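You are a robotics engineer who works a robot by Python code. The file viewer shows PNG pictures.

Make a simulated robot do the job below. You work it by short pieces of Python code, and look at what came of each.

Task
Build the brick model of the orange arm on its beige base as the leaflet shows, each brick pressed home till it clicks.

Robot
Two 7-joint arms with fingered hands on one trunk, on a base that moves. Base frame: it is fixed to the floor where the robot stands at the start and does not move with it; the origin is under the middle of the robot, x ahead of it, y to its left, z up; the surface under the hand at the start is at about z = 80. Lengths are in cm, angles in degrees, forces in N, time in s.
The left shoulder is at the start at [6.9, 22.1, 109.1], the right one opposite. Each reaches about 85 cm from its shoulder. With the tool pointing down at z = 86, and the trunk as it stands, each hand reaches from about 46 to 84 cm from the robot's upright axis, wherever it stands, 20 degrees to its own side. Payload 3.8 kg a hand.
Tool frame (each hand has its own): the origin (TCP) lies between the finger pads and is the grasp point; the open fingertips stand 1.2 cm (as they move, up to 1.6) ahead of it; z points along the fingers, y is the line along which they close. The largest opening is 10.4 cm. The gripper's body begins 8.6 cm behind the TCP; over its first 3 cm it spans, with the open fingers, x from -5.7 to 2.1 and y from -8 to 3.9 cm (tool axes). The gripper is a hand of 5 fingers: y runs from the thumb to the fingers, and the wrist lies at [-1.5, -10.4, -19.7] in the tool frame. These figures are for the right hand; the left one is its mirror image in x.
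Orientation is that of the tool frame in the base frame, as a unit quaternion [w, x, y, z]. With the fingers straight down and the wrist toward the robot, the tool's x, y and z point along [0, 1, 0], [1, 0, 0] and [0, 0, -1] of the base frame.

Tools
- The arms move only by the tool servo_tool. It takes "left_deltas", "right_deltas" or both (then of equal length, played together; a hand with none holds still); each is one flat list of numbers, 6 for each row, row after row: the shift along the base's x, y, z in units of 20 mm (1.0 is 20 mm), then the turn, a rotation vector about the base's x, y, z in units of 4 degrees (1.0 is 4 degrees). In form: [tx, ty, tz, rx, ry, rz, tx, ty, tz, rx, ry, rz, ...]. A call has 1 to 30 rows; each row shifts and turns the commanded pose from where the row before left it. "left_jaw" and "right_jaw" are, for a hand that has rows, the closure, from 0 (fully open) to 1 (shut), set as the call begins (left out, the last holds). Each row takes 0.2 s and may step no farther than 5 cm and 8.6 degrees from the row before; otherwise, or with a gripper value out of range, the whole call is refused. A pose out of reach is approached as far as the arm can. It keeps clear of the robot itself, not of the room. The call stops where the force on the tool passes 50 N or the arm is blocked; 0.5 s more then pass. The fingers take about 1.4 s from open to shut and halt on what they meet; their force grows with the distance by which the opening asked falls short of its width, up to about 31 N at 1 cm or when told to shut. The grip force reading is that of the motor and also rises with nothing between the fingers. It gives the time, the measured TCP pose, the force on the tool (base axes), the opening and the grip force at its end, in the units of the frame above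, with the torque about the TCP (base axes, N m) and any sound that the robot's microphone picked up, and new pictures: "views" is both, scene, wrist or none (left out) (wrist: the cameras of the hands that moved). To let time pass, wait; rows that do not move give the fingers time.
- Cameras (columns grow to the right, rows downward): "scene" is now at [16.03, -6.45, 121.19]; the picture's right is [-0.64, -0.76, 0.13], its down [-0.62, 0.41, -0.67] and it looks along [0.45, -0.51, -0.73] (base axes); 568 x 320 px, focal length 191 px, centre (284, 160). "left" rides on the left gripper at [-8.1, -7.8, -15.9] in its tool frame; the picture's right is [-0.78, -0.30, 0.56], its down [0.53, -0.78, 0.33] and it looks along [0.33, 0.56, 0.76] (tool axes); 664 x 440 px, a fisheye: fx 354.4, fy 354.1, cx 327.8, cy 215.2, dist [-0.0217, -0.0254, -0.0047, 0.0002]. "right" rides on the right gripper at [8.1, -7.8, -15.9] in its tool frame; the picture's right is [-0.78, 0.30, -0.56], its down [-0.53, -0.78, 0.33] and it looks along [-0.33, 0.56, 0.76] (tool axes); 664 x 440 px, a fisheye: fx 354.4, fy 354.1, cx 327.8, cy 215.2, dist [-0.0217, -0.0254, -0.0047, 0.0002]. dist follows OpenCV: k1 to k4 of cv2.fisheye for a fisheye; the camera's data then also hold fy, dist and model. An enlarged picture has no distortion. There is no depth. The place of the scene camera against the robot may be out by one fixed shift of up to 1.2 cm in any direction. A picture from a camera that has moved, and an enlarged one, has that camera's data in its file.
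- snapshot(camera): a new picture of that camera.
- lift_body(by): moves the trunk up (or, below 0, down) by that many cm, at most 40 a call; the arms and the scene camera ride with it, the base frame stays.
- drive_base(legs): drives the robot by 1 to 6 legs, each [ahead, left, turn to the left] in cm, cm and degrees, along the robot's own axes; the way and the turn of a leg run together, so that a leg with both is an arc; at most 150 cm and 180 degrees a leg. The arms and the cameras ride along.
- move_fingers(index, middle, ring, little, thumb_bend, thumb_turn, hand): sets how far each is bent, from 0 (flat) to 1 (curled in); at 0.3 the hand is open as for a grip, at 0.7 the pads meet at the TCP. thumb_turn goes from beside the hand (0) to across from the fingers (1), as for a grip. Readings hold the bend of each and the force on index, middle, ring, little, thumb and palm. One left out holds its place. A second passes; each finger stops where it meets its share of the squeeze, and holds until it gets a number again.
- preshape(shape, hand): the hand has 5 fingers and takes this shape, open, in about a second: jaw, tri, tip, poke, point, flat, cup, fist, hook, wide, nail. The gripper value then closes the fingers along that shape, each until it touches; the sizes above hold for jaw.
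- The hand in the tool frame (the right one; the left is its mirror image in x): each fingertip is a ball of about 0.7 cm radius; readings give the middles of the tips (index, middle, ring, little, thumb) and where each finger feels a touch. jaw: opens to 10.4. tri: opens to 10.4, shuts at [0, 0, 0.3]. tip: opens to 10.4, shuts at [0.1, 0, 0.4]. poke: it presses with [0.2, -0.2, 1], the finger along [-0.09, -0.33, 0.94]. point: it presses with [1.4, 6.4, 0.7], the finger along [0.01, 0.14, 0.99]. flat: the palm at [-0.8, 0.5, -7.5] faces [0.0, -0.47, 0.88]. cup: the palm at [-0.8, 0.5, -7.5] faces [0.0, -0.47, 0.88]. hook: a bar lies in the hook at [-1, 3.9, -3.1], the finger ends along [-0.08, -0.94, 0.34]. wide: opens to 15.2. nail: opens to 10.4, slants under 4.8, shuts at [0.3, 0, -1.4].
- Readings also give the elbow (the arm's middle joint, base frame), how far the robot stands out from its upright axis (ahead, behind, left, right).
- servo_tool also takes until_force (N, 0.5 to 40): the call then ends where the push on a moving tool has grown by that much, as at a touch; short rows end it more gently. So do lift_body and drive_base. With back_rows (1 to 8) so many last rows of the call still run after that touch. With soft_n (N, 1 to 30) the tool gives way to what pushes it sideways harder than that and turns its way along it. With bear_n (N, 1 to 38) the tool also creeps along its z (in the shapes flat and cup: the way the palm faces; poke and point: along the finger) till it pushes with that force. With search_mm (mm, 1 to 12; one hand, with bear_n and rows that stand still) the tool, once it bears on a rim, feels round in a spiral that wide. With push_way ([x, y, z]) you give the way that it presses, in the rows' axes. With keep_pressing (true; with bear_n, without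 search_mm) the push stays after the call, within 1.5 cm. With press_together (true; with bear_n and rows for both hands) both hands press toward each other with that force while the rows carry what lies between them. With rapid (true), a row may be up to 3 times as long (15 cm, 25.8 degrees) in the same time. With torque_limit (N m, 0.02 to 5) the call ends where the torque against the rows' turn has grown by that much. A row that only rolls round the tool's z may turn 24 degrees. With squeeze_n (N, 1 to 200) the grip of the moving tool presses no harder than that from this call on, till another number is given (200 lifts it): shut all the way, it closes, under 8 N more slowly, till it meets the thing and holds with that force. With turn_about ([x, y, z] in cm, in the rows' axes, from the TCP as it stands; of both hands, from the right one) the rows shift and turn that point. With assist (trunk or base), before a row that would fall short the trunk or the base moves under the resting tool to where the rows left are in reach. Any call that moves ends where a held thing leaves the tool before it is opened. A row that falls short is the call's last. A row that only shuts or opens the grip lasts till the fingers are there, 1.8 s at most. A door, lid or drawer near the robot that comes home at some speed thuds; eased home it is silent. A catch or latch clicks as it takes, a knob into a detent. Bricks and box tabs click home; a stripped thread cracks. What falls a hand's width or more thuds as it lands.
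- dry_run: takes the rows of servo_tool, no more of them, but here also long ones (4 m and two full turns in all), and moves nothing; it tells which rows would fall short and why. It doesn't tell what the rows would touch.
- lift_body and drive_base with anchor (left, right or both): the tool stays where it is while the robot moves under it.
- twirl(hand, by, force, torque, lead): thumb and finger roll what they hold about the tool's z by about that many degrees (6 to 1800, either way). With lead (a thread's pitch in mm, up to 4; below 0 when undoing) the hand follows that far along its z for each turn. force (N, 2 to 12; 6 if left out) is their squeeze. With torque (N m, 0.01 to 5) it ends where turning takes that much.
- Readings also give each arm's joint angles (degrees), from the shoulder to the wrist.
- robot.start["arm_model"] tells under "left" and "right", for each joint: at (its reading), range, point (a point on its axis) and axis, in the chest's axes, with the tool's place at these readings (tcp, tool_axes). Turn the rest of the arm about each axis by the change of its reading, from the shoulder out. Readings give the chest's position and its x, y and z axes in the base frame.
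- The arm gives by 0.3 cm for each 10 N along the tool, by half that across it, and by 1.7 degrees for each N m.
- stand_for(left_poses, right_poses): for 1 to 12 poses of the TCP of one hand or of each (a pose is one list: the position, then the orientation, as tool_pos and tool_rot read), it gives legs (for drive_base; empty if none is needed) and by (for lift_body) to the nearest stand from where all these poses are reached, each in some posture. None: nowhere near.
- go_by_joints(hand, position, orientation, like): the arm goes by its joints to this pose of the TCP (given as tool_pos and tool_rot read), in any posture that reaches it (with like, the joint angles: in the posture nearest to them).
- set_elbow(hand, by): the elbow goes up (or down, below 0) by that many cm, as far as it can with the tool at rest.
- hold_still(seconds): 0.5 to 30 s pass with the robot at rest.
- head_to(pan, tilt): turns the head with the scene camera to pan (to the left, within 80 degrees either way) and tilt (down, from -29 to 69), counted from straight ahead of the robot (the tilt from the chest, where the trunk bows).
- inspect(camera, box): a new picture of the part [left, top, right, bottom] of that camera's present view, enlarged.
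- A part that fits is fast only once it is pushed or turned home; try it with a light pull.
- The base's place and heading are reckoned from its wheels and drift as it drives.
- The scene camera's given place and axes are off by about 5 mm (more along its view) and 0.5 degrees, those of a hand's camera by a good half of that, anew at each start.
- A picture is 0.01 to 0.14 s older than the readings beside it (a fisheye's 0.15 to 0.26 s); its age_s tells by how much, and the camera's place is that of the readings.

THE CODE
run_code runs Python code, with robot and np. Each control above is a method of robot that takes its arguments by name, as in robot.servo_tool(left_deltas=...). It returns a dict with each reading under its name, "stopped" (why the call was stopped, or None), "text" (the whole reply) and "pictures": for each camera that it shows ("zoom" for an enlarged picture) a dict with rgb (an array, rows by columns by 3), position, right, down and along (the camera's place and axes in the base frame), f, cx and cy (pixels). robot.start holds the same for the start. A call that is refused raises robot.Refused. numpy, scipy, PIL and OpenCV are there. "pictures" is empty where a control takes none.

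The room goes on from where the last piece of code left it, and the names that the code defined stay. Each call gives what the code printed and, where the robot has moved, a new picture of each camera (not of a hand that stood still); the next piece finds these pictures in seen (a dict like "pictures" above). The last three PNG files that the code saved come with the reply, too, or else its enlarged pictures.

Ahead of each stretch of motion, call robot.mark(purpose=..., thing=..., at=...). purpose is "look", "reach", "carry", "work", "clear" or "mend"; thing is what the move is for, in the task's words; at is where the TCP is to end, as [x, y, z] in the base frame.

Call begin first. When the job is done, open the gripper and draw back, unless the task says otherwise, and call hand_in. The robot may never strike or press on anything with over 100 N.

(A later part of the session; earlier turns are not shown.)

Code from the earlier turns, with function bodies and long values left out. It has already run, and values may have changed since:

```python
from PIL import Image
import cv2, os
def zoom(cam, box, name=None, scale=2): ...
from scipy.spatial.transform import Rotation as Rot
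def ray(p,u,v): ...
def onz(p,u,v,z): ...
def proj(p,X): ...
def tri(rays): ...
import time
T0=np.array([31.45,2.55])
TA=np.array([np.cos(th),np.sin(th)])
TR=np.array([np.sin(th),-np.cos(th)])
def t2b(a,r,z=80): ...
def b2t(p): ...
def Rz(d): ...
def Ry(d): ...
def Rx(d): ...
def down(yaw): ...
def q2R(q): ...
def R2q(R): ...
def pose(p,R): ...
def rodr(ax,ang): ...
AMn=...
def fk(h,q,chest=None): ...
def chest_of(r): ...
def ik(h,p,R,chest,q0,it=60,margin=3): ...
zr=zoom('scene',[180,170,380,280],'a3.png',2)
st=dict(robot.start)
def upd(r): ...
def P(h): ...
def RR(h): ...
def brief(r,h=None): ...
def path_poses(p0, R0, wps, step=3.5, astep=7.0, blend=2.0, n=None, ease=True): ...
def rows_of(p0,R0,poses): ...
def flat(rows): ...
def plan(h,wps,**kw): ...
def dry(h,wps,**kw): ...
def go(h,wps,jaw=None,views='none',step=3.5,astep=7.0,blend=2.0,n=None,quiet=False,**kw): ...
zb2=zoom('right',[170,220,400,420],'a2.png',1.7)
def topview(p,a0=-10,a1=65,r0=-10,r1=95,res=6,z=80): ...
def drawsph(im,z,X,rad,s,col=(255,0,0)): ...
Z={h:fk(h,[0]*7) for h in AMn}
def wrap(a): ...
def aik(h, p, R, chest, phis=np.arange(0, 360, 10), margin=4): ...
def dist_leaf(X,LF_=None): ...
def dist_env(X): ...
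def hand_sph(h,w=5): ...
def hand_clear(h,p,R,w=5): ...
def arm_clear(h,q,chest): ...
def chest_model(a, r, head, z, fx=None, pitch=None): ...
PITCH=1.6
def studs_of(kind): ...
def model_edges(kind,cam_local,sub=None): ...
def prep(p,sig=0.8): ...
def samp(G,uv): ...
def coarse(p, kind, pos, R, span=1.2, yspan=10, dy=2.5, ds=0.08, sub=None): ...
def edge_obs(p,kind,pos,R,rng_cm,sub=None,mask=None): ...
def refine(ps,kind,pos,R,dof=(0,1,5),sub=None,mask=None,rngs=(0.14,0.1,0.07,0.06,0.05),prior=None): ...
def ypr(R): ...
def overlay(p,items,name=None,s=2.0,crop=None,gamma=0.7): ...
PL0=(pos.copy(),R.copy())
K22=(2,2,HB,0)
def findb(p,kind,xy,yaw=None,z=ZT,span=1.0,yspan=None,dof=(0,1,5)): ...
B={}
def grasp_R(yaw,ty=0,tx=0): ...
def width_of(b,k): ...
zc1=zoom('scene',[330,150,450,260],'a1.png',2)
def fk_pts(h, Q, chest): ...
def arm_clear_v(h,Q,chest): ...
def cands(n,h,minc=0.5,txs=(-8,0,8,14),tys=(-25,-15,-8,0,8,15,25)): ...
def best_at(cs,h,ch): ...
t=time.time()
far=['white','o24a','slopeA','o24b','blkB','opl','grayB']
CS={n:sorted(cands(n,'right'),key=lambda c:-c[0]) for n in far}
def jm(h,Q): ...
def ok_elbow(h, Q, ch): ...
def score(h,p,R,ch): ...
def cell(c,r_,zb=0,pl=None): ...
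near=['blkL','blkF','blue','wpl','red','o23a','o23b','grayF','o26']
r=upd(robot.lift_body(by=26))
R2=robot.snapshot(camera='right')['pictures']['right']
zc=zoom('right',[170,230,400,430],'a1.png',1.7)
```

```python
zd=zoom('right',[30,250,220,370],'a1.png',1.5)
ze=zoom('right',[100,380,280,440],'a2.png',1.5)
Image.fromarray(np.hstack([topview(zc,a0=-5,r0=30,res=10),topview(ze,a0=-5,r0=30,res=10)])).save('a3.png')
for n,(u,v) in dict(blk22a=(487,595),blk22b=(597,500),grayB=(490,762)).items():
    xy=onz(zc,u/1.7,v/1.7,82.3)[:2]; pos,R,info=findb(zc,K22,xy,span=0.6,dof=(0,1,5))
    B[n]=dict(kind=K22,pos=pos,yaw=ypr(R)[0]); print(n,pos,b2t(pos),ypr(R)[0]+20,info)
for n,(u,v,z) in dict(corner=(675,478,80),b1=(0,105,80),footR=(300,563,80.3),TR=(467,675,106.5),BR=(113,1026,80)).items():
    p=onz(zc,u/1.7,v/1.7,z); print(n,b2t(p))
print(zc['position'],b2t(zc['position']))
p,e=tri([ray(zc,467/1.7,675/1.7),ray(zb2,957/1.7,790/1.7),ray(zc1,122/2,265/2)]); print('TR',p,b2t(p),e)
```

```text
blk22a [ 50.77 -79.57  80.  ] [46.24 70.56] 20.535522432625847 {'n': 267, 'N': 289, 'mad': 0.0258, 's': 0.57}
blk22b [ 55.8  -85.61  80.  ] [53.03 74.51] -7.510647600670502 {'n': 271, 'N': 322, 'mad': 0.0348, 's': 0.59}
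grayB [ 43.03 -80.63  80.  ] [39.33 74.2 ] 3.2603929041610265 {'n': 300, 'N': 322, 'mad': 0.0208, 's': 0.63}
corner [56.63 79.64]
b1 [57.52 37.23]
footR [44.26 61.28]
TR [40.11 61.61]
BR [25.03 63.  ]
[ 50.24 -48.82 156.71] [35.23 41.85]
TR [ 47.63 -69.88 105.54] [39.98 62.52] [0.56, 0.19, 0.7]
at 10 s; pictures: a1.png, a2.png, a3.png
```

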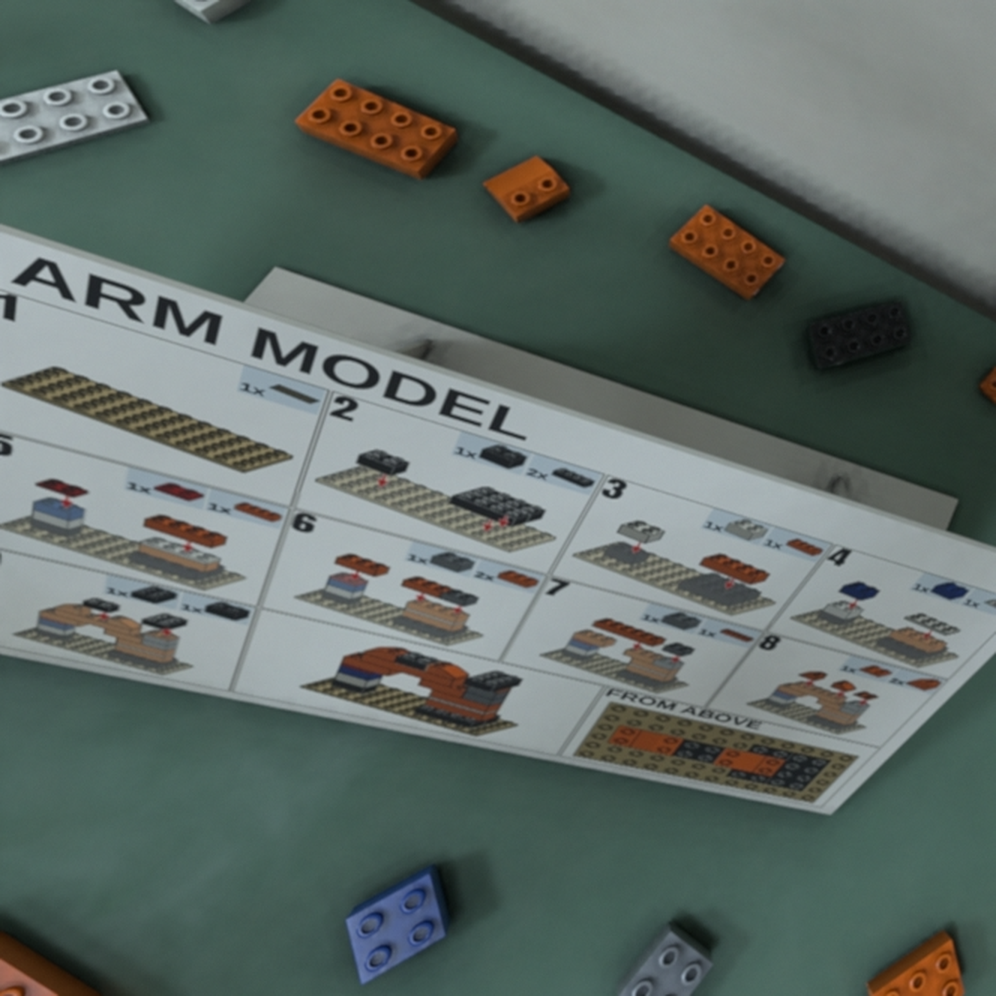

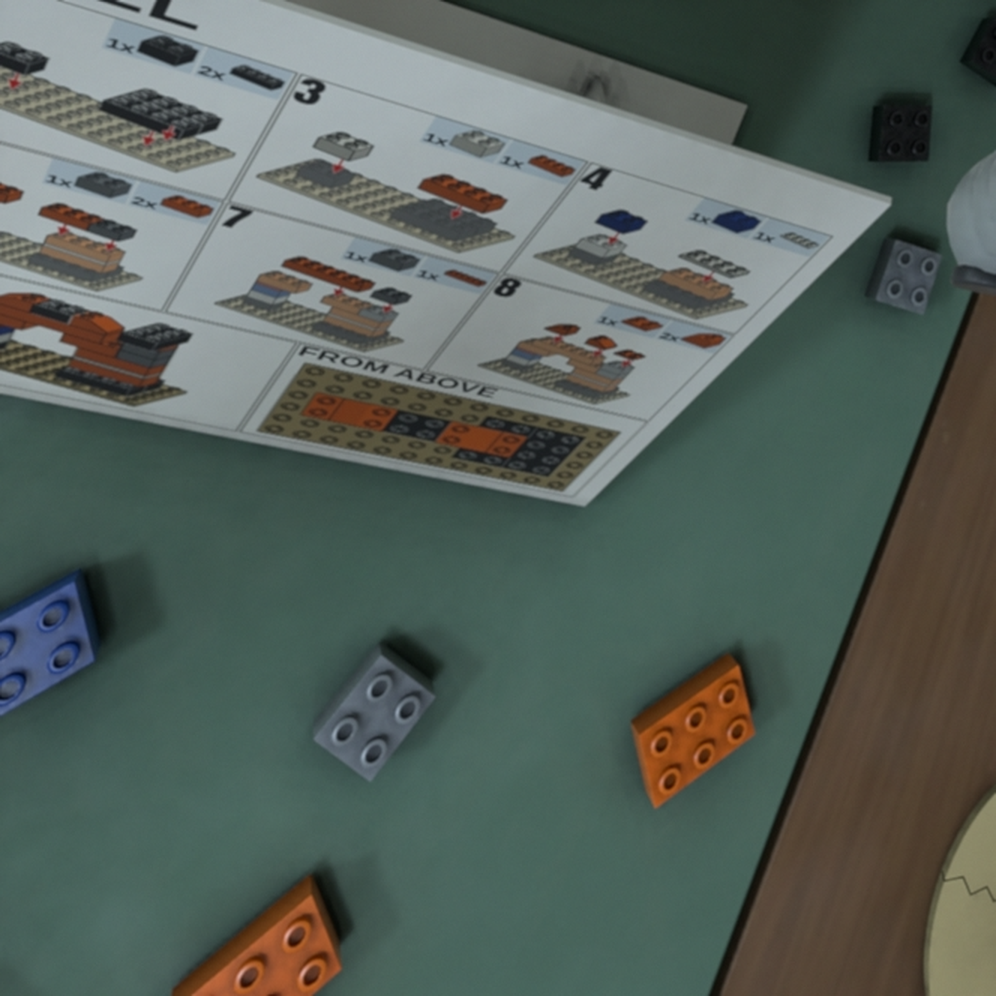

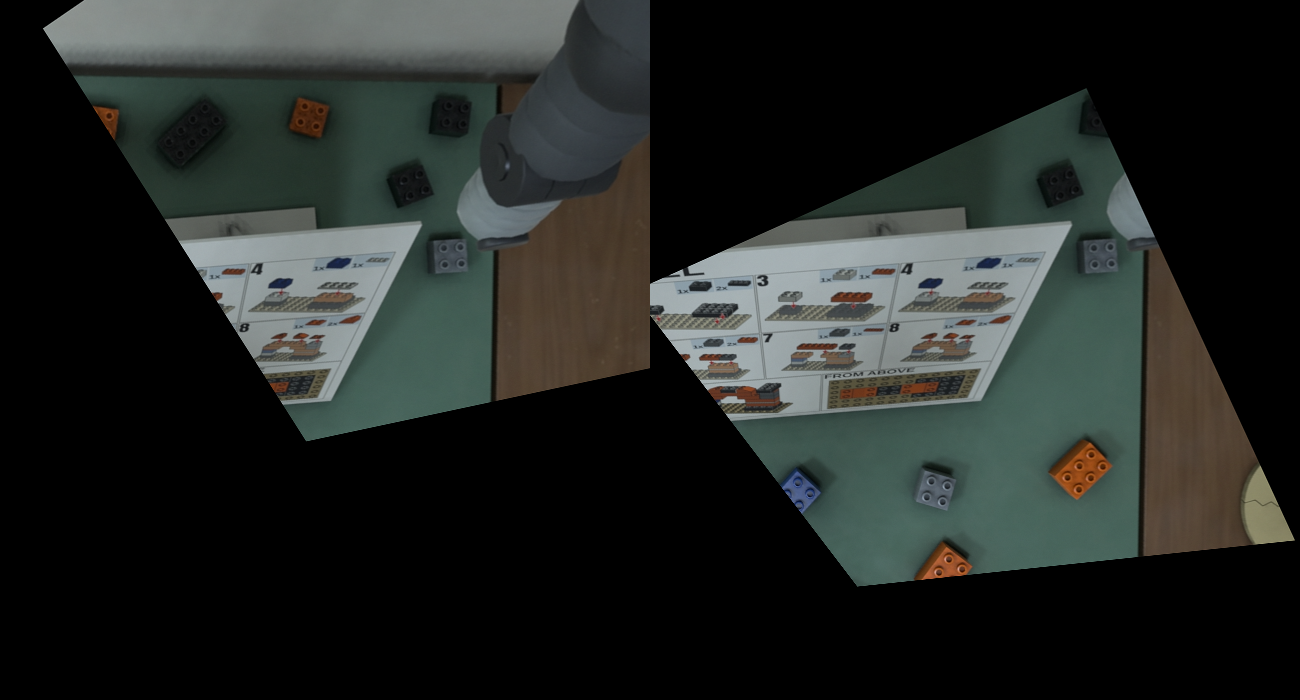

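```python
robot.mark(purpose='look',thing='room between the body and the table',at=st['right_tool_pos'])
r=upd(robot.head_to(pan=-25,tilt=66))
S4=r['pictures']['scene']; print({k:v for k,v in S4.items() if k!='rgb'})
Image.fromarray(S4['rgb']).resize((1420,800),Image.LANCZOS).save('a1.png')
zf=zoom('left',[440,380,664,440],'a2.png',1.2)
print({k:v for k,v in zf.items() if k!='rgb'})
zg=zoom('right',[0,380,120,440],'a3.png',1.2)
```

```text
{'position': array([  6.07,  -2.8 , 146.03]), 'right': array([-0.42, -0.91,  0.  ]), 'down': array([-0.83,  0.38, -0.41]), 'along': array([ 0.37, -0.17, -0.91]), 'f': 190.8, 'cx': 284.0, 'cy': 160.0, 'age_s': 0.094}
{'position': array([ 43.62, -10.26, 152.69]), 'right': array([-0.29, -0.78, -0.56]), 'down': array([-0.78,  0.53, -0.34]), 'along': array([ 0.56,  0.33, -0.76]), 'f': 371.9, 'cx': -133.8, 'cy': -133.8, 'age_s': 0.18}
at 12 s; pictures: scene, a1.png, a2.png, a3.png
```

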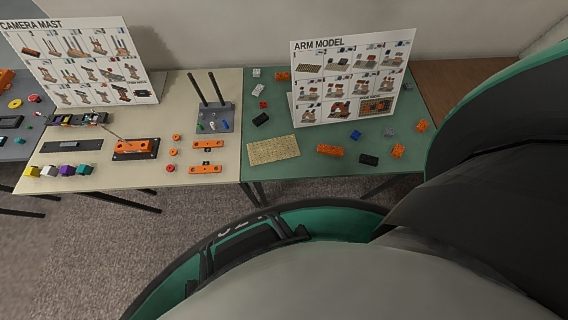

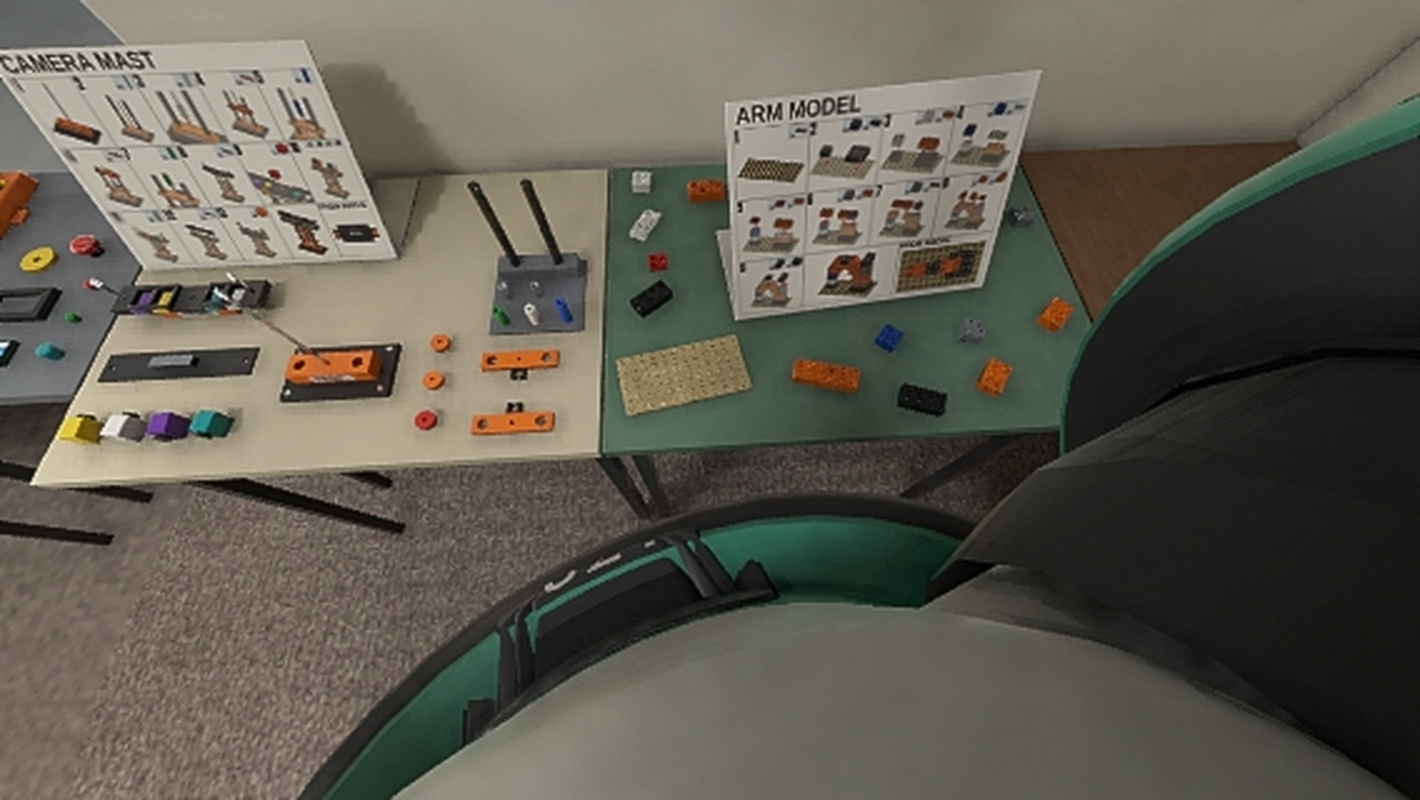

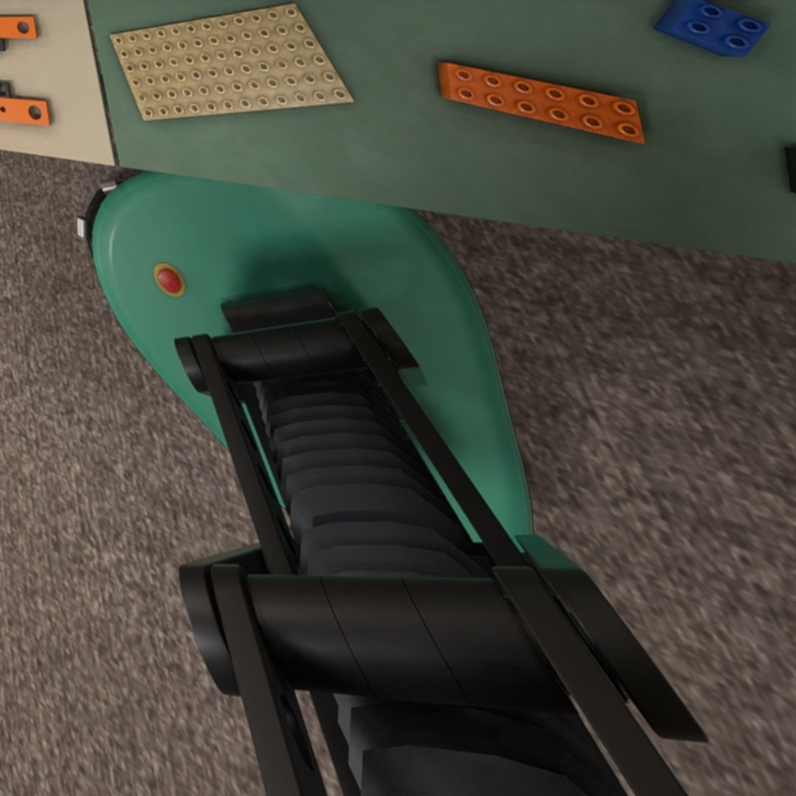

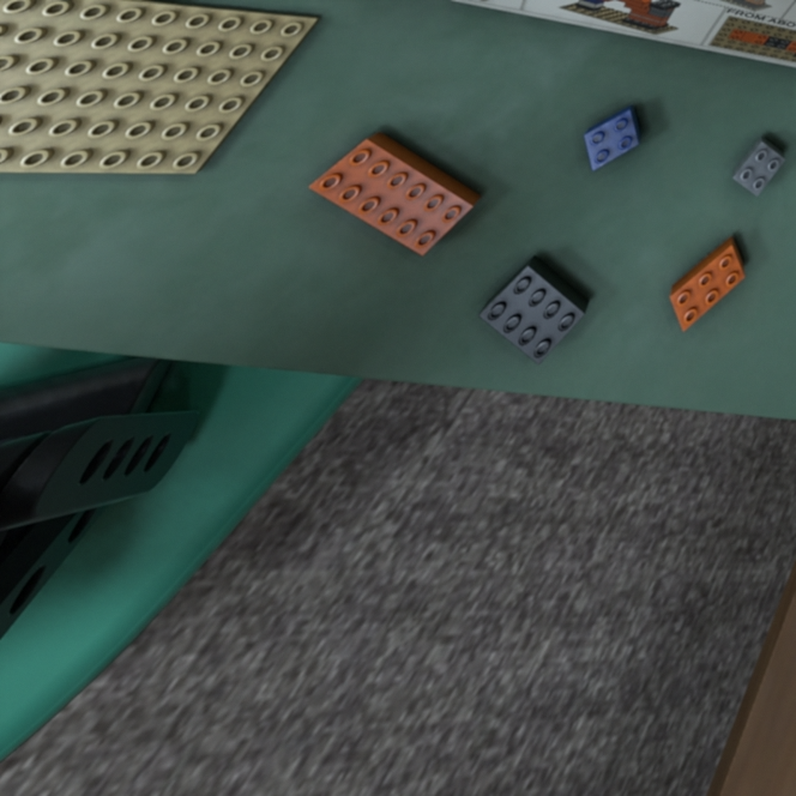

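```python
for nm,uv in dict(J3frontL=(180,568),J3frontR=(575,567),J3backL=(222,692),J3backR=(706,740),J3mid=(400,640),J3seam1=(322,577),J3seam2=(400,577),J1frontL=(176,340),J1frontR=(380,309),J1seam1=(253,335),J1seam2=(290,328)).items():
    print(nm,[onz(zf,uv[0]/1.2,uv[1]/1.2,z)[:2] for z in (40,55,70,85,100)])
for z in (15,25,35):
    print(z,[onz(zf,u/1.2,v/1.2,z)[:2] for u,v in [(140,175),(95,220),(100,290),(150,365),(220,445),(420,212),(470,290),(510,420),(533,530)]])
    print('  R',[onz(zg,u/1.2,v/1.2,z)[:2] for u,v in [(360,380),(250,510),(130,640),(0,760)]])
    print('  S1',[onz(zr,u/2,v/2,z)[:2] for u,v in [(215,400),(300,305),(450,250),(640,205),(760,225),(830,290),(862,380)]])
print(b2t(onz(zg,796/1.2,565/1.2,78)),b2t(onz(zg,715/1.2,796/1.2,78)))
```

```text
J3frontL [array([-17.06,  29.56]), array([-8.98, 24.26]), array([-0.9 , 18.96]), array([ 7.17, 13.66]), array([15.25,  8.36])]
J3frontR [array([-16.71, -14.14]), array([ -8.68, -13.63]), array([ -0.65, -13.11]), array([  7.38, -12.59]), array([ 15.41, -12.08])]
J3backL [array([-26.95,  30.99]), array([-17.55,  25.5 ]), array([-8.16, 20.01]), array([ 1.23, 14.52]), array([10.62,  9.03])]
J3backR [array([-27.  , -14.63]), array([-17.6 , -14.05]), array([ -8.2 , -13.47]), array([  1.2 , -12.89]), array([ 10.6 , -12.31])]
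J3mid [array([-22.14,   6.98]), array([-13.39,   4.69]), array([-4.64,  2.39]), array([4.12, 0.1 ]), array([12.87, -2.2 ])]
J3seam1 [array([-17.65,  11.84]), array([-9.49,  8.9 ]), array([-1.34,  5.95]), array([6.82, 3.01]), array([14.97,  0.07])]
J3seam2 [array([-17.56,   3.17]), array([-9.42,  1.38]), array([-1.27, -0.41]), array([ 6.87, -2.19]), array([15.01, -3.98])]
J1frontL [array([ 4.96, 14.83]), array([10.11, 11.49]), array([15.25,  8.15]), array([20.4 ,  4.81]), array([25.55,  1.47])]
J1frontR [array([  4.9 , -13.15]), array([ 10.05, -12.76]), array([ 15.21, -12.38]), array([ 20.36, -11.99]), array([ 25.52, -11.61])]
J1seam1 [array([4.26, 3.85]), array([9.5 , 1.97]), array([14.74,  0.09]), array([19.98, -1.78]), array([25.22, -3.66])]
J1seam2 [array([ 4.4 , -1.35]), array([ 9.62, -2.53]), array([14.84, -3.72]), array([20.06, -4.91]), array([25.28, -6.09])]
15 [array([21.47, 10.76]), array([16.2 , 24.44]), array([ 5.24, 30.26]), array([-6.38, 27.38]), array([-17.11,  21.96]), array([  6.8 , -28.33]), array([ -3.14, -26.71]), array([-16.84, -19.7 ]), array([-26.95, -13.33])]
  R [array([ -8.64, -22.22]), array([-18.22, -17.17]), array([-25.86, -12.19]), array([-31.2 ,  -6.97])]
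  S1 [array([15.23, 26.04]), array([21.12, 17.65]), array([22.4 ,  3.74]), array([ 21.92, -14.2 ]), array([ 17.36, -24.59]), array([ 10.19, -29.12]), array([  2.13, -29.44])]
25 [array([23.07,  9.23]), array([18.19, 21.92]), array([ 8.03, 27.32]), array([-2.75, 24.64]), array([-12.7 ,  19.62]), array([  9.48, -27.01]), array([  0.26, -25.51]), array([-12.45, -19.01]), array([-21.82, -13.11])]
  R [array([ -4.5, -24.1]), array([-13.4 , -19.41]), array([-20.51, -14.77]), array([-25.47,  -9.92])]
  S1 [array([15.22, 23.33]), array([20.54, 15.75]), array([21.69,  3.19]), array([ 21.26, -13.01]), array([ 17.14, -22.39]), array([ 10.66, -26.48]), array([  3.39, -26.77])]
35 [array([24.68,  7.71]), array([20.18, 19.4 ]), array([10.81, 24.37]), array([ 0.88, 21.91]), array([-8.29, 17.28]), array([ 12.15, -25.7 ]), array([  3.65, -24.32]), array([ -8.06, -18.33]), array([-16.7 , -12.88])]
  R [array([ -0.36, -25.98]), array([ -8.58, -21.64]), array([-15.15, -17.36]), array([-19.73, -12.88])]
  S1 [array([15.21, 20.61]), array([19.95, 13.85]), array([20.99,  2.64]), array([ 20.6 , -11.82]), array([ 16.92, -20.2 ]), array([ 11.14, -23.84]), array([  4.65, -24.1 ])]
[-9.47 78.86] [-20.31  79.19]
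at 12 s; pictures: none, as the robot has not moved
```

```python
robot.mark(purpose='reach',thing='black 2x2 brick',at=st['right_tool_pos'])
r=upd(robot.preshape(shape='tri',hand='right')); print(r['right_bend'],r['right_fingertips'],r['right_gripper_width'])
def handplane(p,h,x,res=40,y0=-9,y1=9,z0=-12,z1=3):
    Y,Zz=np.meshgrid(np.arange(y0,y1,1/res),np.arange(z0,z1,1/res))
    X=P(h)+np.stack([np.full_like(Y,x),Y,Zz],-1).reshape(-1,3)@RR(h).T
    uv=proj(p,X).astype(np.float32).reshape(Y.shape+(2,))
    im=cv2.remap(np.ascontiguousarray(p['rgb']),uv[...,0]-0.5,uv[...,1]-0.5,cv2.INTER_CUBIC)
    im=(255*(im/255.)**0.6).astype(np.uint8)
    for y in range(y0,y1): cv2.line(im,(int((y-y0)*res),0),(int((y-y0)*res),im.shape[0]),(255,0,0) if y%5==0 else (255,255,0),1)
    for z in range(z0,z1): cv2.line(im,(0,int((z-z0)*res)),(im.shape[1],int((z-z0)*res)),(255,0,0) if z%5==0 else (255,255,0),1)
    return im
pr=robot.snapshot(camera='right')['pictures']['right']
Image.fromarray(np.hstack([handplane(pr,'right',0.6),handplane(pr,'right',-1.1)])).save('a1.png')
print(ik('right',P('right'),RR('right'),chest_of(st),[-5.8,126.9,15.2,57.4,121.8,-66.4,2.1]))
```

```text
[0.31, 0.3, 0.93, 0.92, 0.3, 0.97] [[0.84, 5.82, 0.27], [-0.9, 5.9, 0.46], [-2.55, -0.71, -5.19], [-3.7, -0.86, -5.46], [0.08, -5.91, 0.17]] 10.19
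(array([-39.77, 135.3 ,  23.94,  35.14, 132.44, -66.77,  -5.42]), np.float64(0.004175686483703219))
at 13 s; pictures: scene, a1.png
```

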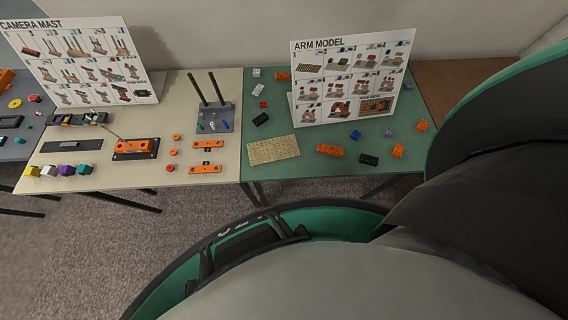

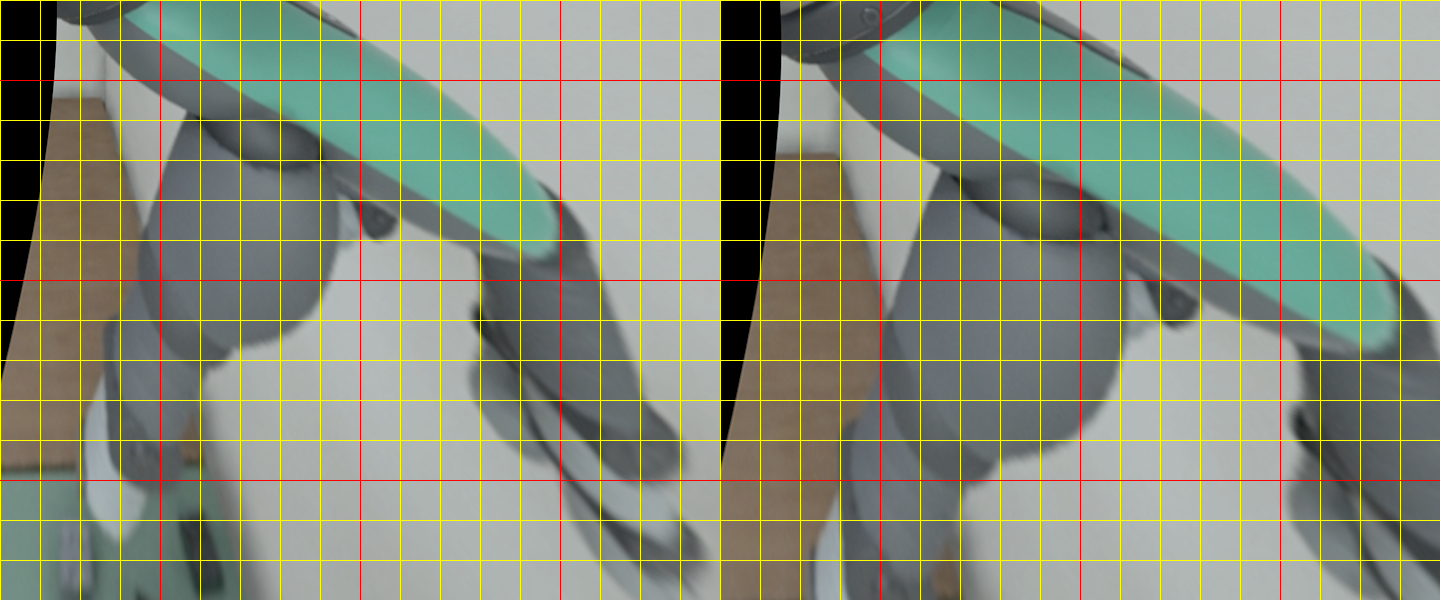

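```python
zt=zoom('right',[230,110,480,410])
s=1.7; im=cv2.resize((255*(zt['rgb']/255.)**0.7).astype(np.uint8),None,fx=s,fy=s,interpolation=cv2.INTER_CUBIC)
for t in st['right_fingertips']: drawsph(im,zt,P('right')+RR('right')@np.array(t),0.7,s)
drawsph(im,zt,P('right'),0.1,s)
Image.fromarray(im).save('a1.png')
print((zt['position']-P('right'))@RR('right'),zt['along']@RR('right'),zt['f'])
```

```text
[  8.06  -8.07 -15.62] [-0.33  0.56  0.76] 657.9
at 13 s; pictures: a1.png
```

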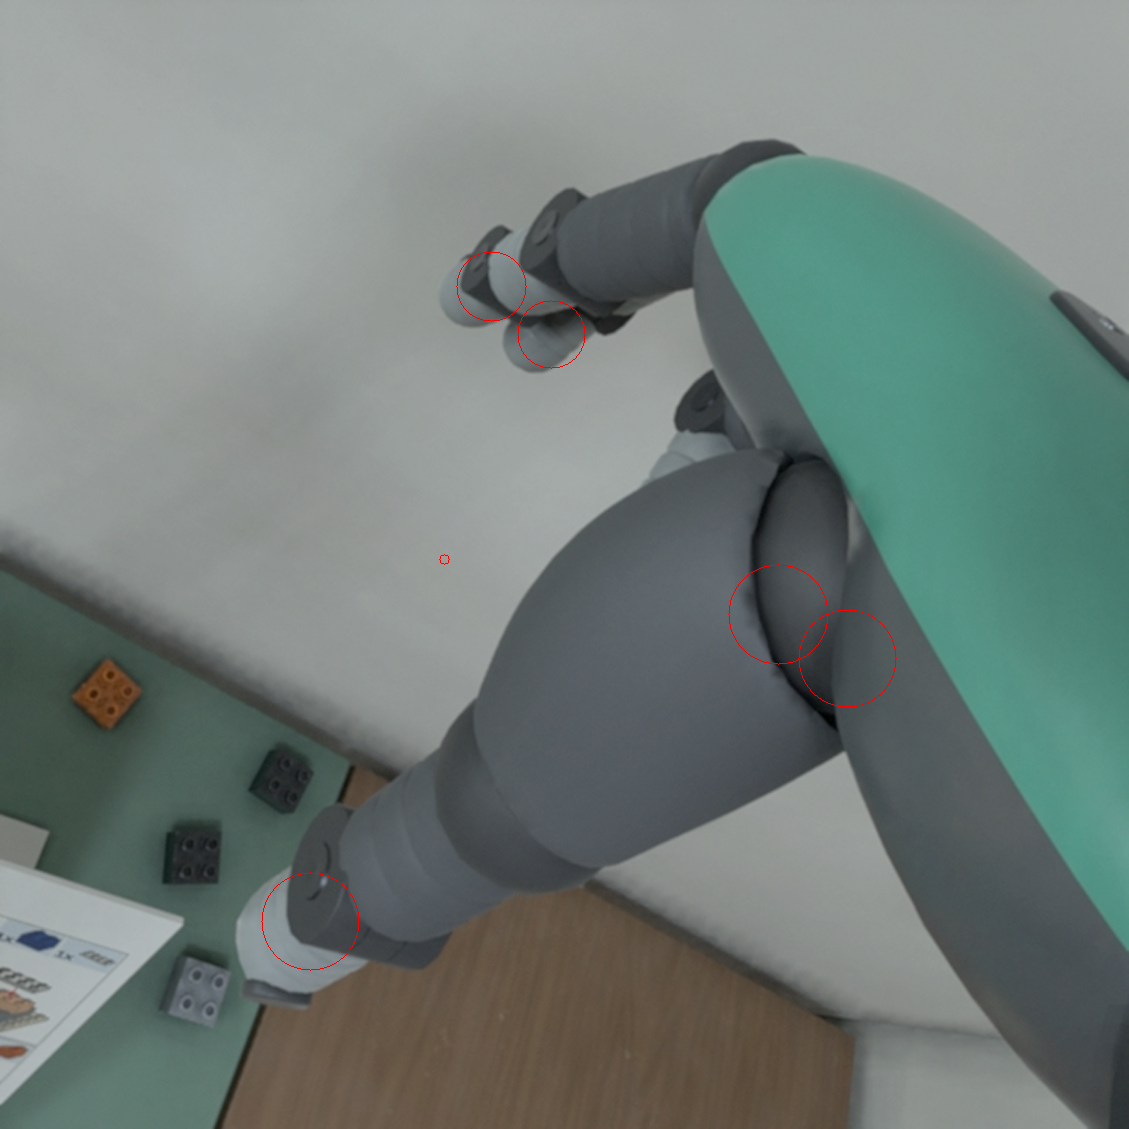

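```python
sn=robot.snapshot(camera='right'); print(sn['text']); print(P('right'),st['right_tool_rot'],sn['pictures']['right']['position'],R2['position'],pr['position'])
print((R2['position']-np.array([54.82,-59.15,140.87]))@down(-19.79))
zw=zoom('right',[385,350,475,440],'a1.png',1.7)
for nm,(u,v,z) in dict(gc=(352,765,80),gb=(0,557,80),bc=(856,1037,78),wc=(845,1020,78)).items():
    print(nm,b2t(onz(zt,u/1.7,v/1.7,z)))
p,e=tri([ray(zt,856/1.7,1037/1.7),ray(zc1,497/2,402/2)]); print('brown corner',p,b2t(p),e)
```

```text
taken
[ 54.85 -59.12 141.  ] [0.0, 0.818, 0.575, -0.001] [ 50.01 -48.79 156.62] [ 50.24 -48.82 156.71] [ 50.01 -48.79 156.62]
[  8.17  -7.81 -15.84]
gc [56.19 79.67]
gb [57.6  50.21]
bc [ 55.99 139.3 ]
wc [ 56.9 137.6]
brown corner [  35.81 -147.77   78.33] [ 55.5  139.76] [0.74, 0.74]
at 13 s; pictures: a1.png
```

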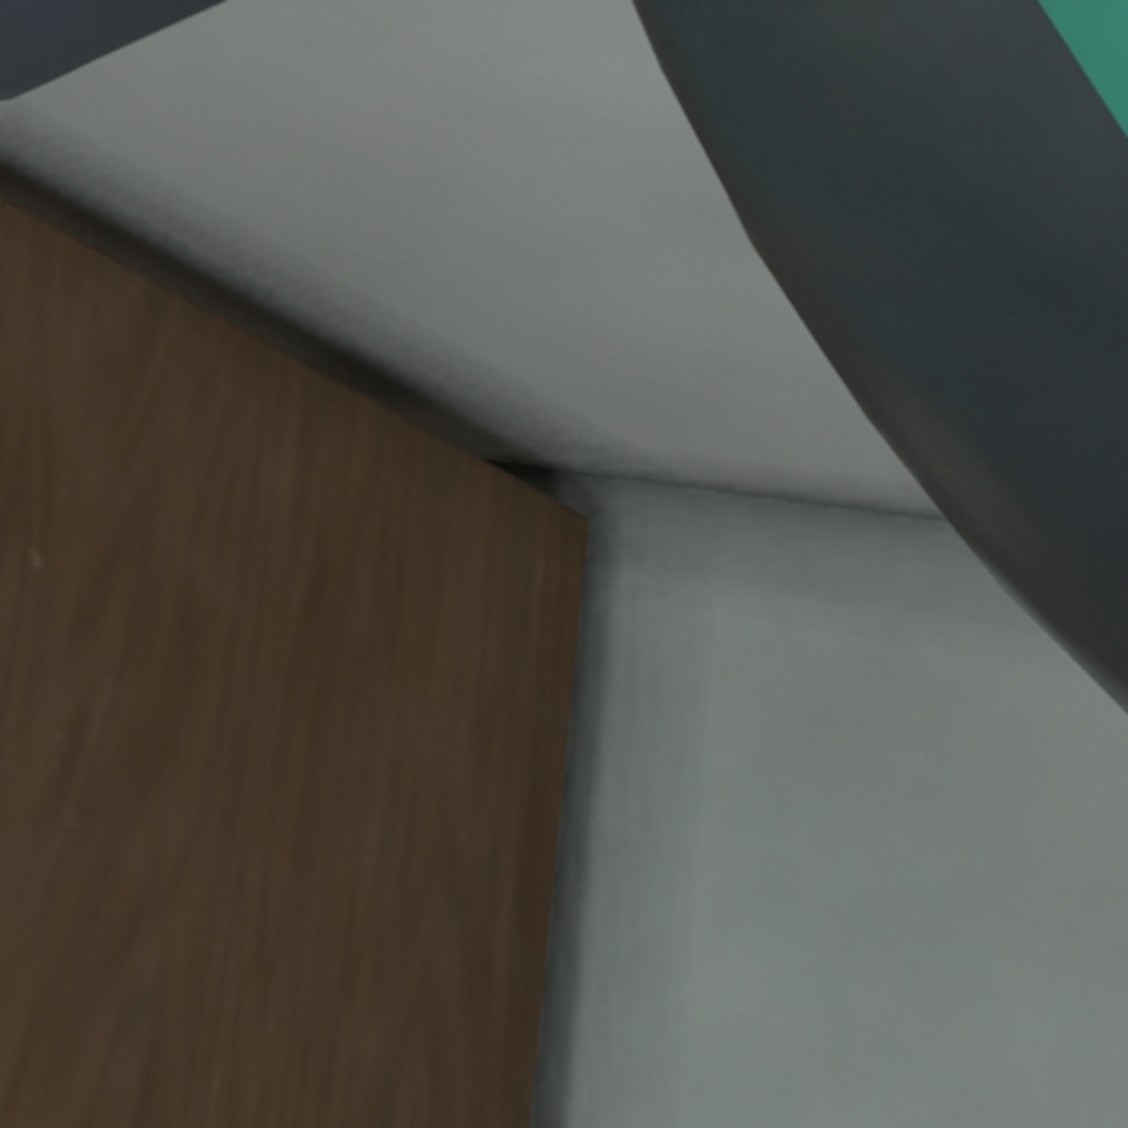

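```python
for nm,(u,v) in dict(tc=(588,517),w1=(550,470),w2=(650,482),w3=(945,520),e0=(0,197),d0=(0,160),e1=(490,462),r1=(535,1100),dr=(570,1100)).items():
    print(nm,b2t(onz(zw,u/1.7,v/1.7,78)))
```

```text
tc [ 55.93 139.17]
w1 [ 56.83 136.81]
w2 [ 58.2  142.55]
w3 [ 62.58 161.37]
e0 [ 56.42 107.97]
d0 [ 57.53 107.64]
e1 [ 56.07 133.5 ]
r1 [ 37.69 139.03]
dr [ 38.08 140.82]
at 13 s; pictures: none, as the robot has not moved
```

```python
ENV=dict(R=np.eye(3),t=np.zeros(3))   # maps present base frame -> start survey frame
def dist_parts(X):
    X=X@ENV['R'].T+ENV['t']
    a=(X[:,:2]-T0)@TA; r_=(X[:,:2]-T0)@TR
    dl=dist_leaf(X); dw=59.9-0.0185*r_-a
    dr=np.full(len(X),99.)
    for c in (t2b(33.9,-13.7),t2b(33.6,-6.9)):
        dr=np.minimum(dr,np.hypot(np.linalg.norm(X[:,:2]-c[:2],axis=1),np.maximum(X[:,2]-99,0))-0.8)
    return dl,dw,dr
def dist_env(X): return np.min(dist_parts(X),0)
TOFF=np.array([0.05,0.3,-0.25])  # tri TCP in the jaw frame
def hand_sph(h,w=5):
    yt=w/2+0.7; s=[]
    for x,xm,b in ((0.85,1.4,-0.6),(-0.85,-0.7,0)):
        s+=[(x,yt,0.5,0.72),(x,yt+1.3-0.16*(yt-0.7)+b*0.5,-1.6,0.9),((x+xm)/2,3.0+0.62*(yt-0.7)+b,-3.8,0.95),(xm,2.7,-8,1.2)]
    for x in(-2.7,-4.4): s+=[(x,2.5,-8,1.2),(x,1.8,-3.8,1.0),(x,-0.5,-3.8,0.9)]
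    s+=[(0,-yt,0.4,0.75),(0,-yt-0.6,-2.0,0.95),(0,-yt*0.5-2.6,-5.2,1.3),(-0.3,-4.2,-9,2.3),(0.3,-0.5,-10.3,2),(-3.6,-0.5,-10.3,2.1),(-1.5,-5.3,-12.5,3.5),(-1.55,-8.3,-16.2,4.0),(-1.55,-10.7,-19.45,4.0),(8.5,-8.8,-16.5,2.3),(4.5,-8.6,-16.3,1.0)]
    s=np.array(s)
    if h=='left': s[:,0]*=-1
    return s
_aik=aik
def aik(h,p,R,chest,**kw): return _aik(h,p-R@TOFF,R,chest,**kw)
def chest_model(a,r,head,z):
    fx=np.interp(z,[110,125,136.4],[3,-1.5,-2.87]); pitch=np.interp(z,[110,125,136],[12,1,0])
    R=Rz(head-20); return t2b(a,r,z)+R@np.array([fx,0,0]),R@Ry(pitch)
far=['white','o24a','slopeA','o24b','blkB','opl','blk22a','blk22b']
CS={n:sorted(cands(n,'right',txs=(-6,0,6),tys=(-12,0,12)),key=lambda c:-c[0]) for n in far}
for n in far: print(n,[(round(c[0],1),)+c[3:] for c in CS[n] if c[5]==0])
for head in (55,65,75,85):
  for z in (126,132,138):
    for r_ in (28,36,44):
        ch=chest_model(-19,r_,head,z)
        print(head,z,r_,' | '.join(('%4.1f %4d %3d %2d'%b[:4] if len(b)>1 else '      --        ') for b in [best_at(CS[n],'right',ch) for n in far]))
```

```text
white [(np.float64(2.6), 82, -12, 0), (np.float64(2.1), -8, 12, 0), (np.float64(2.0), -8, 0, 0), (np.float64(1.9), -8, -12, 0), (np.float64(1.4), 82, 0, 0)]
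o24a [(np.float64(4.2), 93, -12, 0), (np.float64(3.4), 93, 0, 0), (np.float64(3.3), -87, 12, 0), (np.float64(1.9), 3, -12, 0), (np.float64(1.2), 3, 12, 0), (np.float64(0.9), 3, 0, 0)]
slopeA [(np.float64(3.0), -22, -12, 0), (np.float64(1.4), -22, 0, 0)]
o24b [(np.float64(2.1), 82, -12, 0), (np.float64(1.5), -8, 0, 0), (np.float64(1.4), -8, 12, 0), (np.float64(1.4), -8, -12, 0), (np.float64(0.9), 82, 0, 0)]
blkB [(np.float64(2.4), -47, 0, 0), (np.float64(1.9), -47, -12, 0), (np.float64(1.5), 43, 0, 0), (np.float64(0.9), 43, -12, 0)]
opl [(np.float64(0.8), 74, -12, 0), (np.float64(0.5), -16, 0, 0)]
blk22a [(np.float64(6.8), 111, -12, 0), (np.float64(4.1), 21, 12, 0), (np.float64(3.0), 111, 0, 0), (np.float64(2.4), -69, -12, 0), (np.float64(0.6), 21, 0, 0)]
blk22b [(np.float64(0.8), 82, -12, 0)]
55 126 28  2.5   -8  12 -6 |  3.6   93   0  6 |  0.3  -22 -12  6 |  2.0   82 -12  6 |  1.7  -47 -12  6 |  0.6   74 -12  6 |  4.4   21  12 -6 |  0.7   -8  12 -6
55 126 36  2.5   -8  12 -6 |  2.7   93   0  6 |  0.2  -22 -12  6 |  1.1   82 -12  6 |  0.9  -47 -12  6 |  0.9   74 -12 -6 |  7.7  111 -12  6 |  0.7   -8  12 -6
55 126 44       --         |  1.1   93 -12  6 | -1.1  -22 -12  6 |  1.0   82   0 -6 |  1.3  -47 -12  6 |  0.9   74 -12 -6 |  7.7  111 -12  6 |  0.7   82 -12  6
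55 132 28  2.5   -8  12 -6 |  3.5   93   0  6 |  0.3  -22 -12  6 |  1.8   82 -12  6 |  1.7  -47 -12  6 | -2.5  -16   0  0 |  1.2   21   0 -6 |       --        
55 132 36       --         |  1.9   93 -12  6 | -0.2  -22 -12  6 |  1.8   82 -12  6 |  1.6  -47 -12  6 |  0.8   74 -12  0 |  4.4   21  12 -6 |  0.7   -8  12 -6
55 132 44       --         | -2.2    3  12  6 | -1.8  -22   0  6 |  1.6   82 -12  6 |  1.2  -47 -12  6 |  0.9   74 -12 -6 |  7.7  111 -12  6 |  0.7   -8  12 -6
55 138 28       --         |  1.7   93 -12  6 |  0.1  -22 -12  6 |  1.4   82 -12  6 |  1.3  -47 -12  6 | -2.5  -16 -12 -6 | -2.4  -69 -12  0 |       --        
55 138 36       --         | -1.5    3 -12 -6 | -1.5  -22   0  6 |  1.5   82 -12  6 |  1.4  -47 -12  6 | -2.5  -16 -12 -6 |  1.2   21   0 -6 |  0.6   -8   0 -6
55 138 44       --         |       --         | -2.4  -22  12  6 |  1.0   82 -12  6 |  0.3  -47 -12  6 |  0.6   74 -12  6 |  4.4   21  12 -6 |  0.7   -8  12 -6
65 126 28  2.7   82 -12 -6 |  3.6   93 -12  6 |  0.3  -22 -12  6 |  2.1   82 -12  0 |  1.9  -47 -12  0 | -0.8   74 -12  6 |  1.2   21   0 -6 |  0.6   -8   0 -6
65 126 36  2.5   -8  12 -6 |  3.6   93   0  6 |  0.8  -22 -12  6 |  2.1   82 -12  0 |  1.8  -47 -12  0 |  0.9   74 -12 -6 |  4.4   21  12 -6 |  0.7   -8  12 -6
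65 126 44  2.4   -8  12 -6 |  3.0   93   0  6 |  0.1  -22 -12  6 |  2.1   82 -12  0 |  1.3  -47 -12  6 |  0.9   74 -12 -6 |  7.7  111 -12  6 |  0.7   82 -12  6
65 132 28  2.6   82 -12  0 |  3.6   93   0  6 |  1.2  -22 -12  6 |  1.9   82 -12  6 |  1.7  -47 -12  6 | -2.5  -16 -12 -6 |  1.2   21   0 -6 |       --        
65 132 36  2.5   -8  12 -6 |  3.6   93   0  6 |  0.7  -22 -12  6 |  2.0   82 -12  6 |  1.7  -47 -12  6 |  0.8   74 -12  0 |  4.4   21  12 -6 |  0.7   -8  12 -6
65 132 44       --         |  2.0   93 -12  6 | -0.4  -22 -12  6 |  2.0   82 -12  6 |  1.7  -47 -12  6 |  0.9   74 -12 -6 |  7.7  111 -12  6 |  0.7   -8  12 -6
65 138 28  2.5   -8  12 -6 |  3.4  -87  12  6 |  0.9  -22 -12  6 |  2.0   82 -12  6 |  1.7  -47 -12  6 | -2.5  -16 -12 -6 | -2.1  -69 -12  0 |       --        
65 138 36       --         |  2.2   93 -12  6 |  0.2  -22 -12  6 |  2.0   82 -12  6 |  1.7  -47 -12  6 | -2.5  -16 -12 -6 |  1.2   21   0 -6 |       --        
65 138 44       --         | -2.3    3  12  6 | -1.6  -22   0  6 |  2.0   82 -12  6 |  1.7  -47 -12  6 |  0.8   74 -12  0 |  4.4   21  12 -6 |  0.7   -8  12 -6
75 126 28  2.7   82 -12 -6 |  4.0   93 -12  0 |  1.9  -22 -12  6 |  2.1   82 -12  0 |  1.9  -47 -12  0 | -2.1  -16   0  0 |  1.2   21   0 -6 |       --        
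75 126 36  2.6   82 -12  0 |  3.8   93 -12  0 |  1.6  -22 -12  6 |  2.1   82 -12 -6 |  1.9  -47 -12  0 |  0.9   74 -12 -6 |  4.4   21  12 -6 |  0.7   -8  12 -6
75 126 44  2.5   -8  12 -6 |  3.6   93   0  6 |  0.9  -22 -12  6 |  2.1   82 -12 -6 |  1.9  -47 -12  0 |  0.9   74 -12 -6 |  7.7  111 -12  6 |  0.7   -8  12 -6
75 132 28  2.7   82 -12 -6 |  3.6   93   0  6 |  1.3  -22 -12  6 |  2.1   82 -12  0 |  1.8  -47 -12  0 | -2.5  -16   0  0 | -0.7  -69 -12  6 |       --        
75 132 36  2.6   82 -12  0 |  3.6   93   0  6 |  1.4  -22 -12  6 |  2.1   82 -12  0 |  1.7  -47 -12  6 |  0.6   74 -12  6 |  4.4   21  12 -6 |  0.6   -8   0 -6
75 132 44  2.3   -8  12 -6 |  3.6   93   0  6 |  0.7  -22 -12  6 |  2.1   82 -12  0 |  1.7  -47 -12  6 |  0.9   74 -12 -6 |  7.7  111 -12  6 |  0.7   -8  12 -6
75 138 28  2.6   82 -12  0 |  3.6   93 -12  6 |  1.5  -22 -12  6 |  2.0   82 -12  6 |  1.7  -47 -12  6 | -2.5  -16 -12 -6 | -2.5  -69 -12 -6 |       --        
75 138 36  2.5   -8  12 -6 |  3.2   93 -12  6 |  1.0  -22 -12  6 |  2.1   82 -12  0 |  1.7  -47 -12  6 | -2.2  -16   0  0 |  1.2   21   0 -6 |       --        
75 138 44       --         |  1.8   93 -12  6 | -0.3  -22 -12  6 |  2.1   82 -12  0 |  1.7  -47 -12  6 |  0.6   74 -12  6 |  4.4   21  12 -6 |  0.7   -8  12 -6
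85 126 28  2.7   82 -12 -6 |  4.2   93 -12  0 |  2.0  -22 -12  6 |  2.0   82 -12  6 |  1.9  -47 -12  0 | -2.3  -16   0  0 | -0.8  -69 -12  6 |       --        
85 126 36  2.7   82 -12 -6 |  4.0   93 -12  0 |  1.8  -22 -12  6 |  2.1   82 -12 -6 |  1.9  -47 -12  0 |  0.3   74 -12  6 |  4.4   21  12 -6 |  0.6   -8   0 -6
85 126 44  2.6   82 -12  0 |  3.7   93 -12  0 |  1.5  -22 -12  6 |  2.1   82 -12 -6 |  1.9  -47 -12  0 |  0.9   74 -12 -6 |  7.7  111 -12  6 |  0.7   -8  12 -6
85 132 28  2.7   82 -12 -6 |  4.1   93 -12  0 |  2.2  -22 -12  6 |  2.1   82 -12  0 |  1.1  -47   0  6 | -2.5  -16   0  0 | -1.9  -69 -12  6 |       --        
85 132 36  2.7   82 -12 -6 |  3.6   93 -12  6 |  1.5  -22 -12  6 |  2.1   82 -12  0 |  1.9  -47 -12  0 | -2.1  -16   0  0 |  1.2   21   0 -6 |       --        
85 132 44  2.5   -8  12 -6 |  3.6   93   0  6 |  1.3  -22 -12  6 |  2.1   82 -12 -6 |  1.9  -47 -12  0 |  0.9   74 -12 -6 |  4.4   21  12 -6 |  0.7   -8  12 -6
85 138 28  2.7   82 -12 -6 |  3.7   93 -12  0 |  1.9  -22 -12  6 |  2.0   82 -12  6 |  1.8  -47 -12  0 | -2.5  -16   0  0 |       --         |       --        
85 138 36  2.5   -8  12 -6 |  3.6   93 -12  6 |  1.5  -22 -12  6 |  2.1   82 -12  0 |  1.9  -47 -12  0 | -2.4  -16   0  0 | -0.7  -69 -12  6 |       --        
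85 138 44       --         |  3.0   93 -12  6 |  0.8  -22 -12  6 |  2.1   82 -12  0 |  1.8  -47 -12  0 | -1.8  -16   0  0 |  4.4   21  12 -6 |  0.6   -8   0 -6
at 13 s; pictures: none, as the robot has not moved
```

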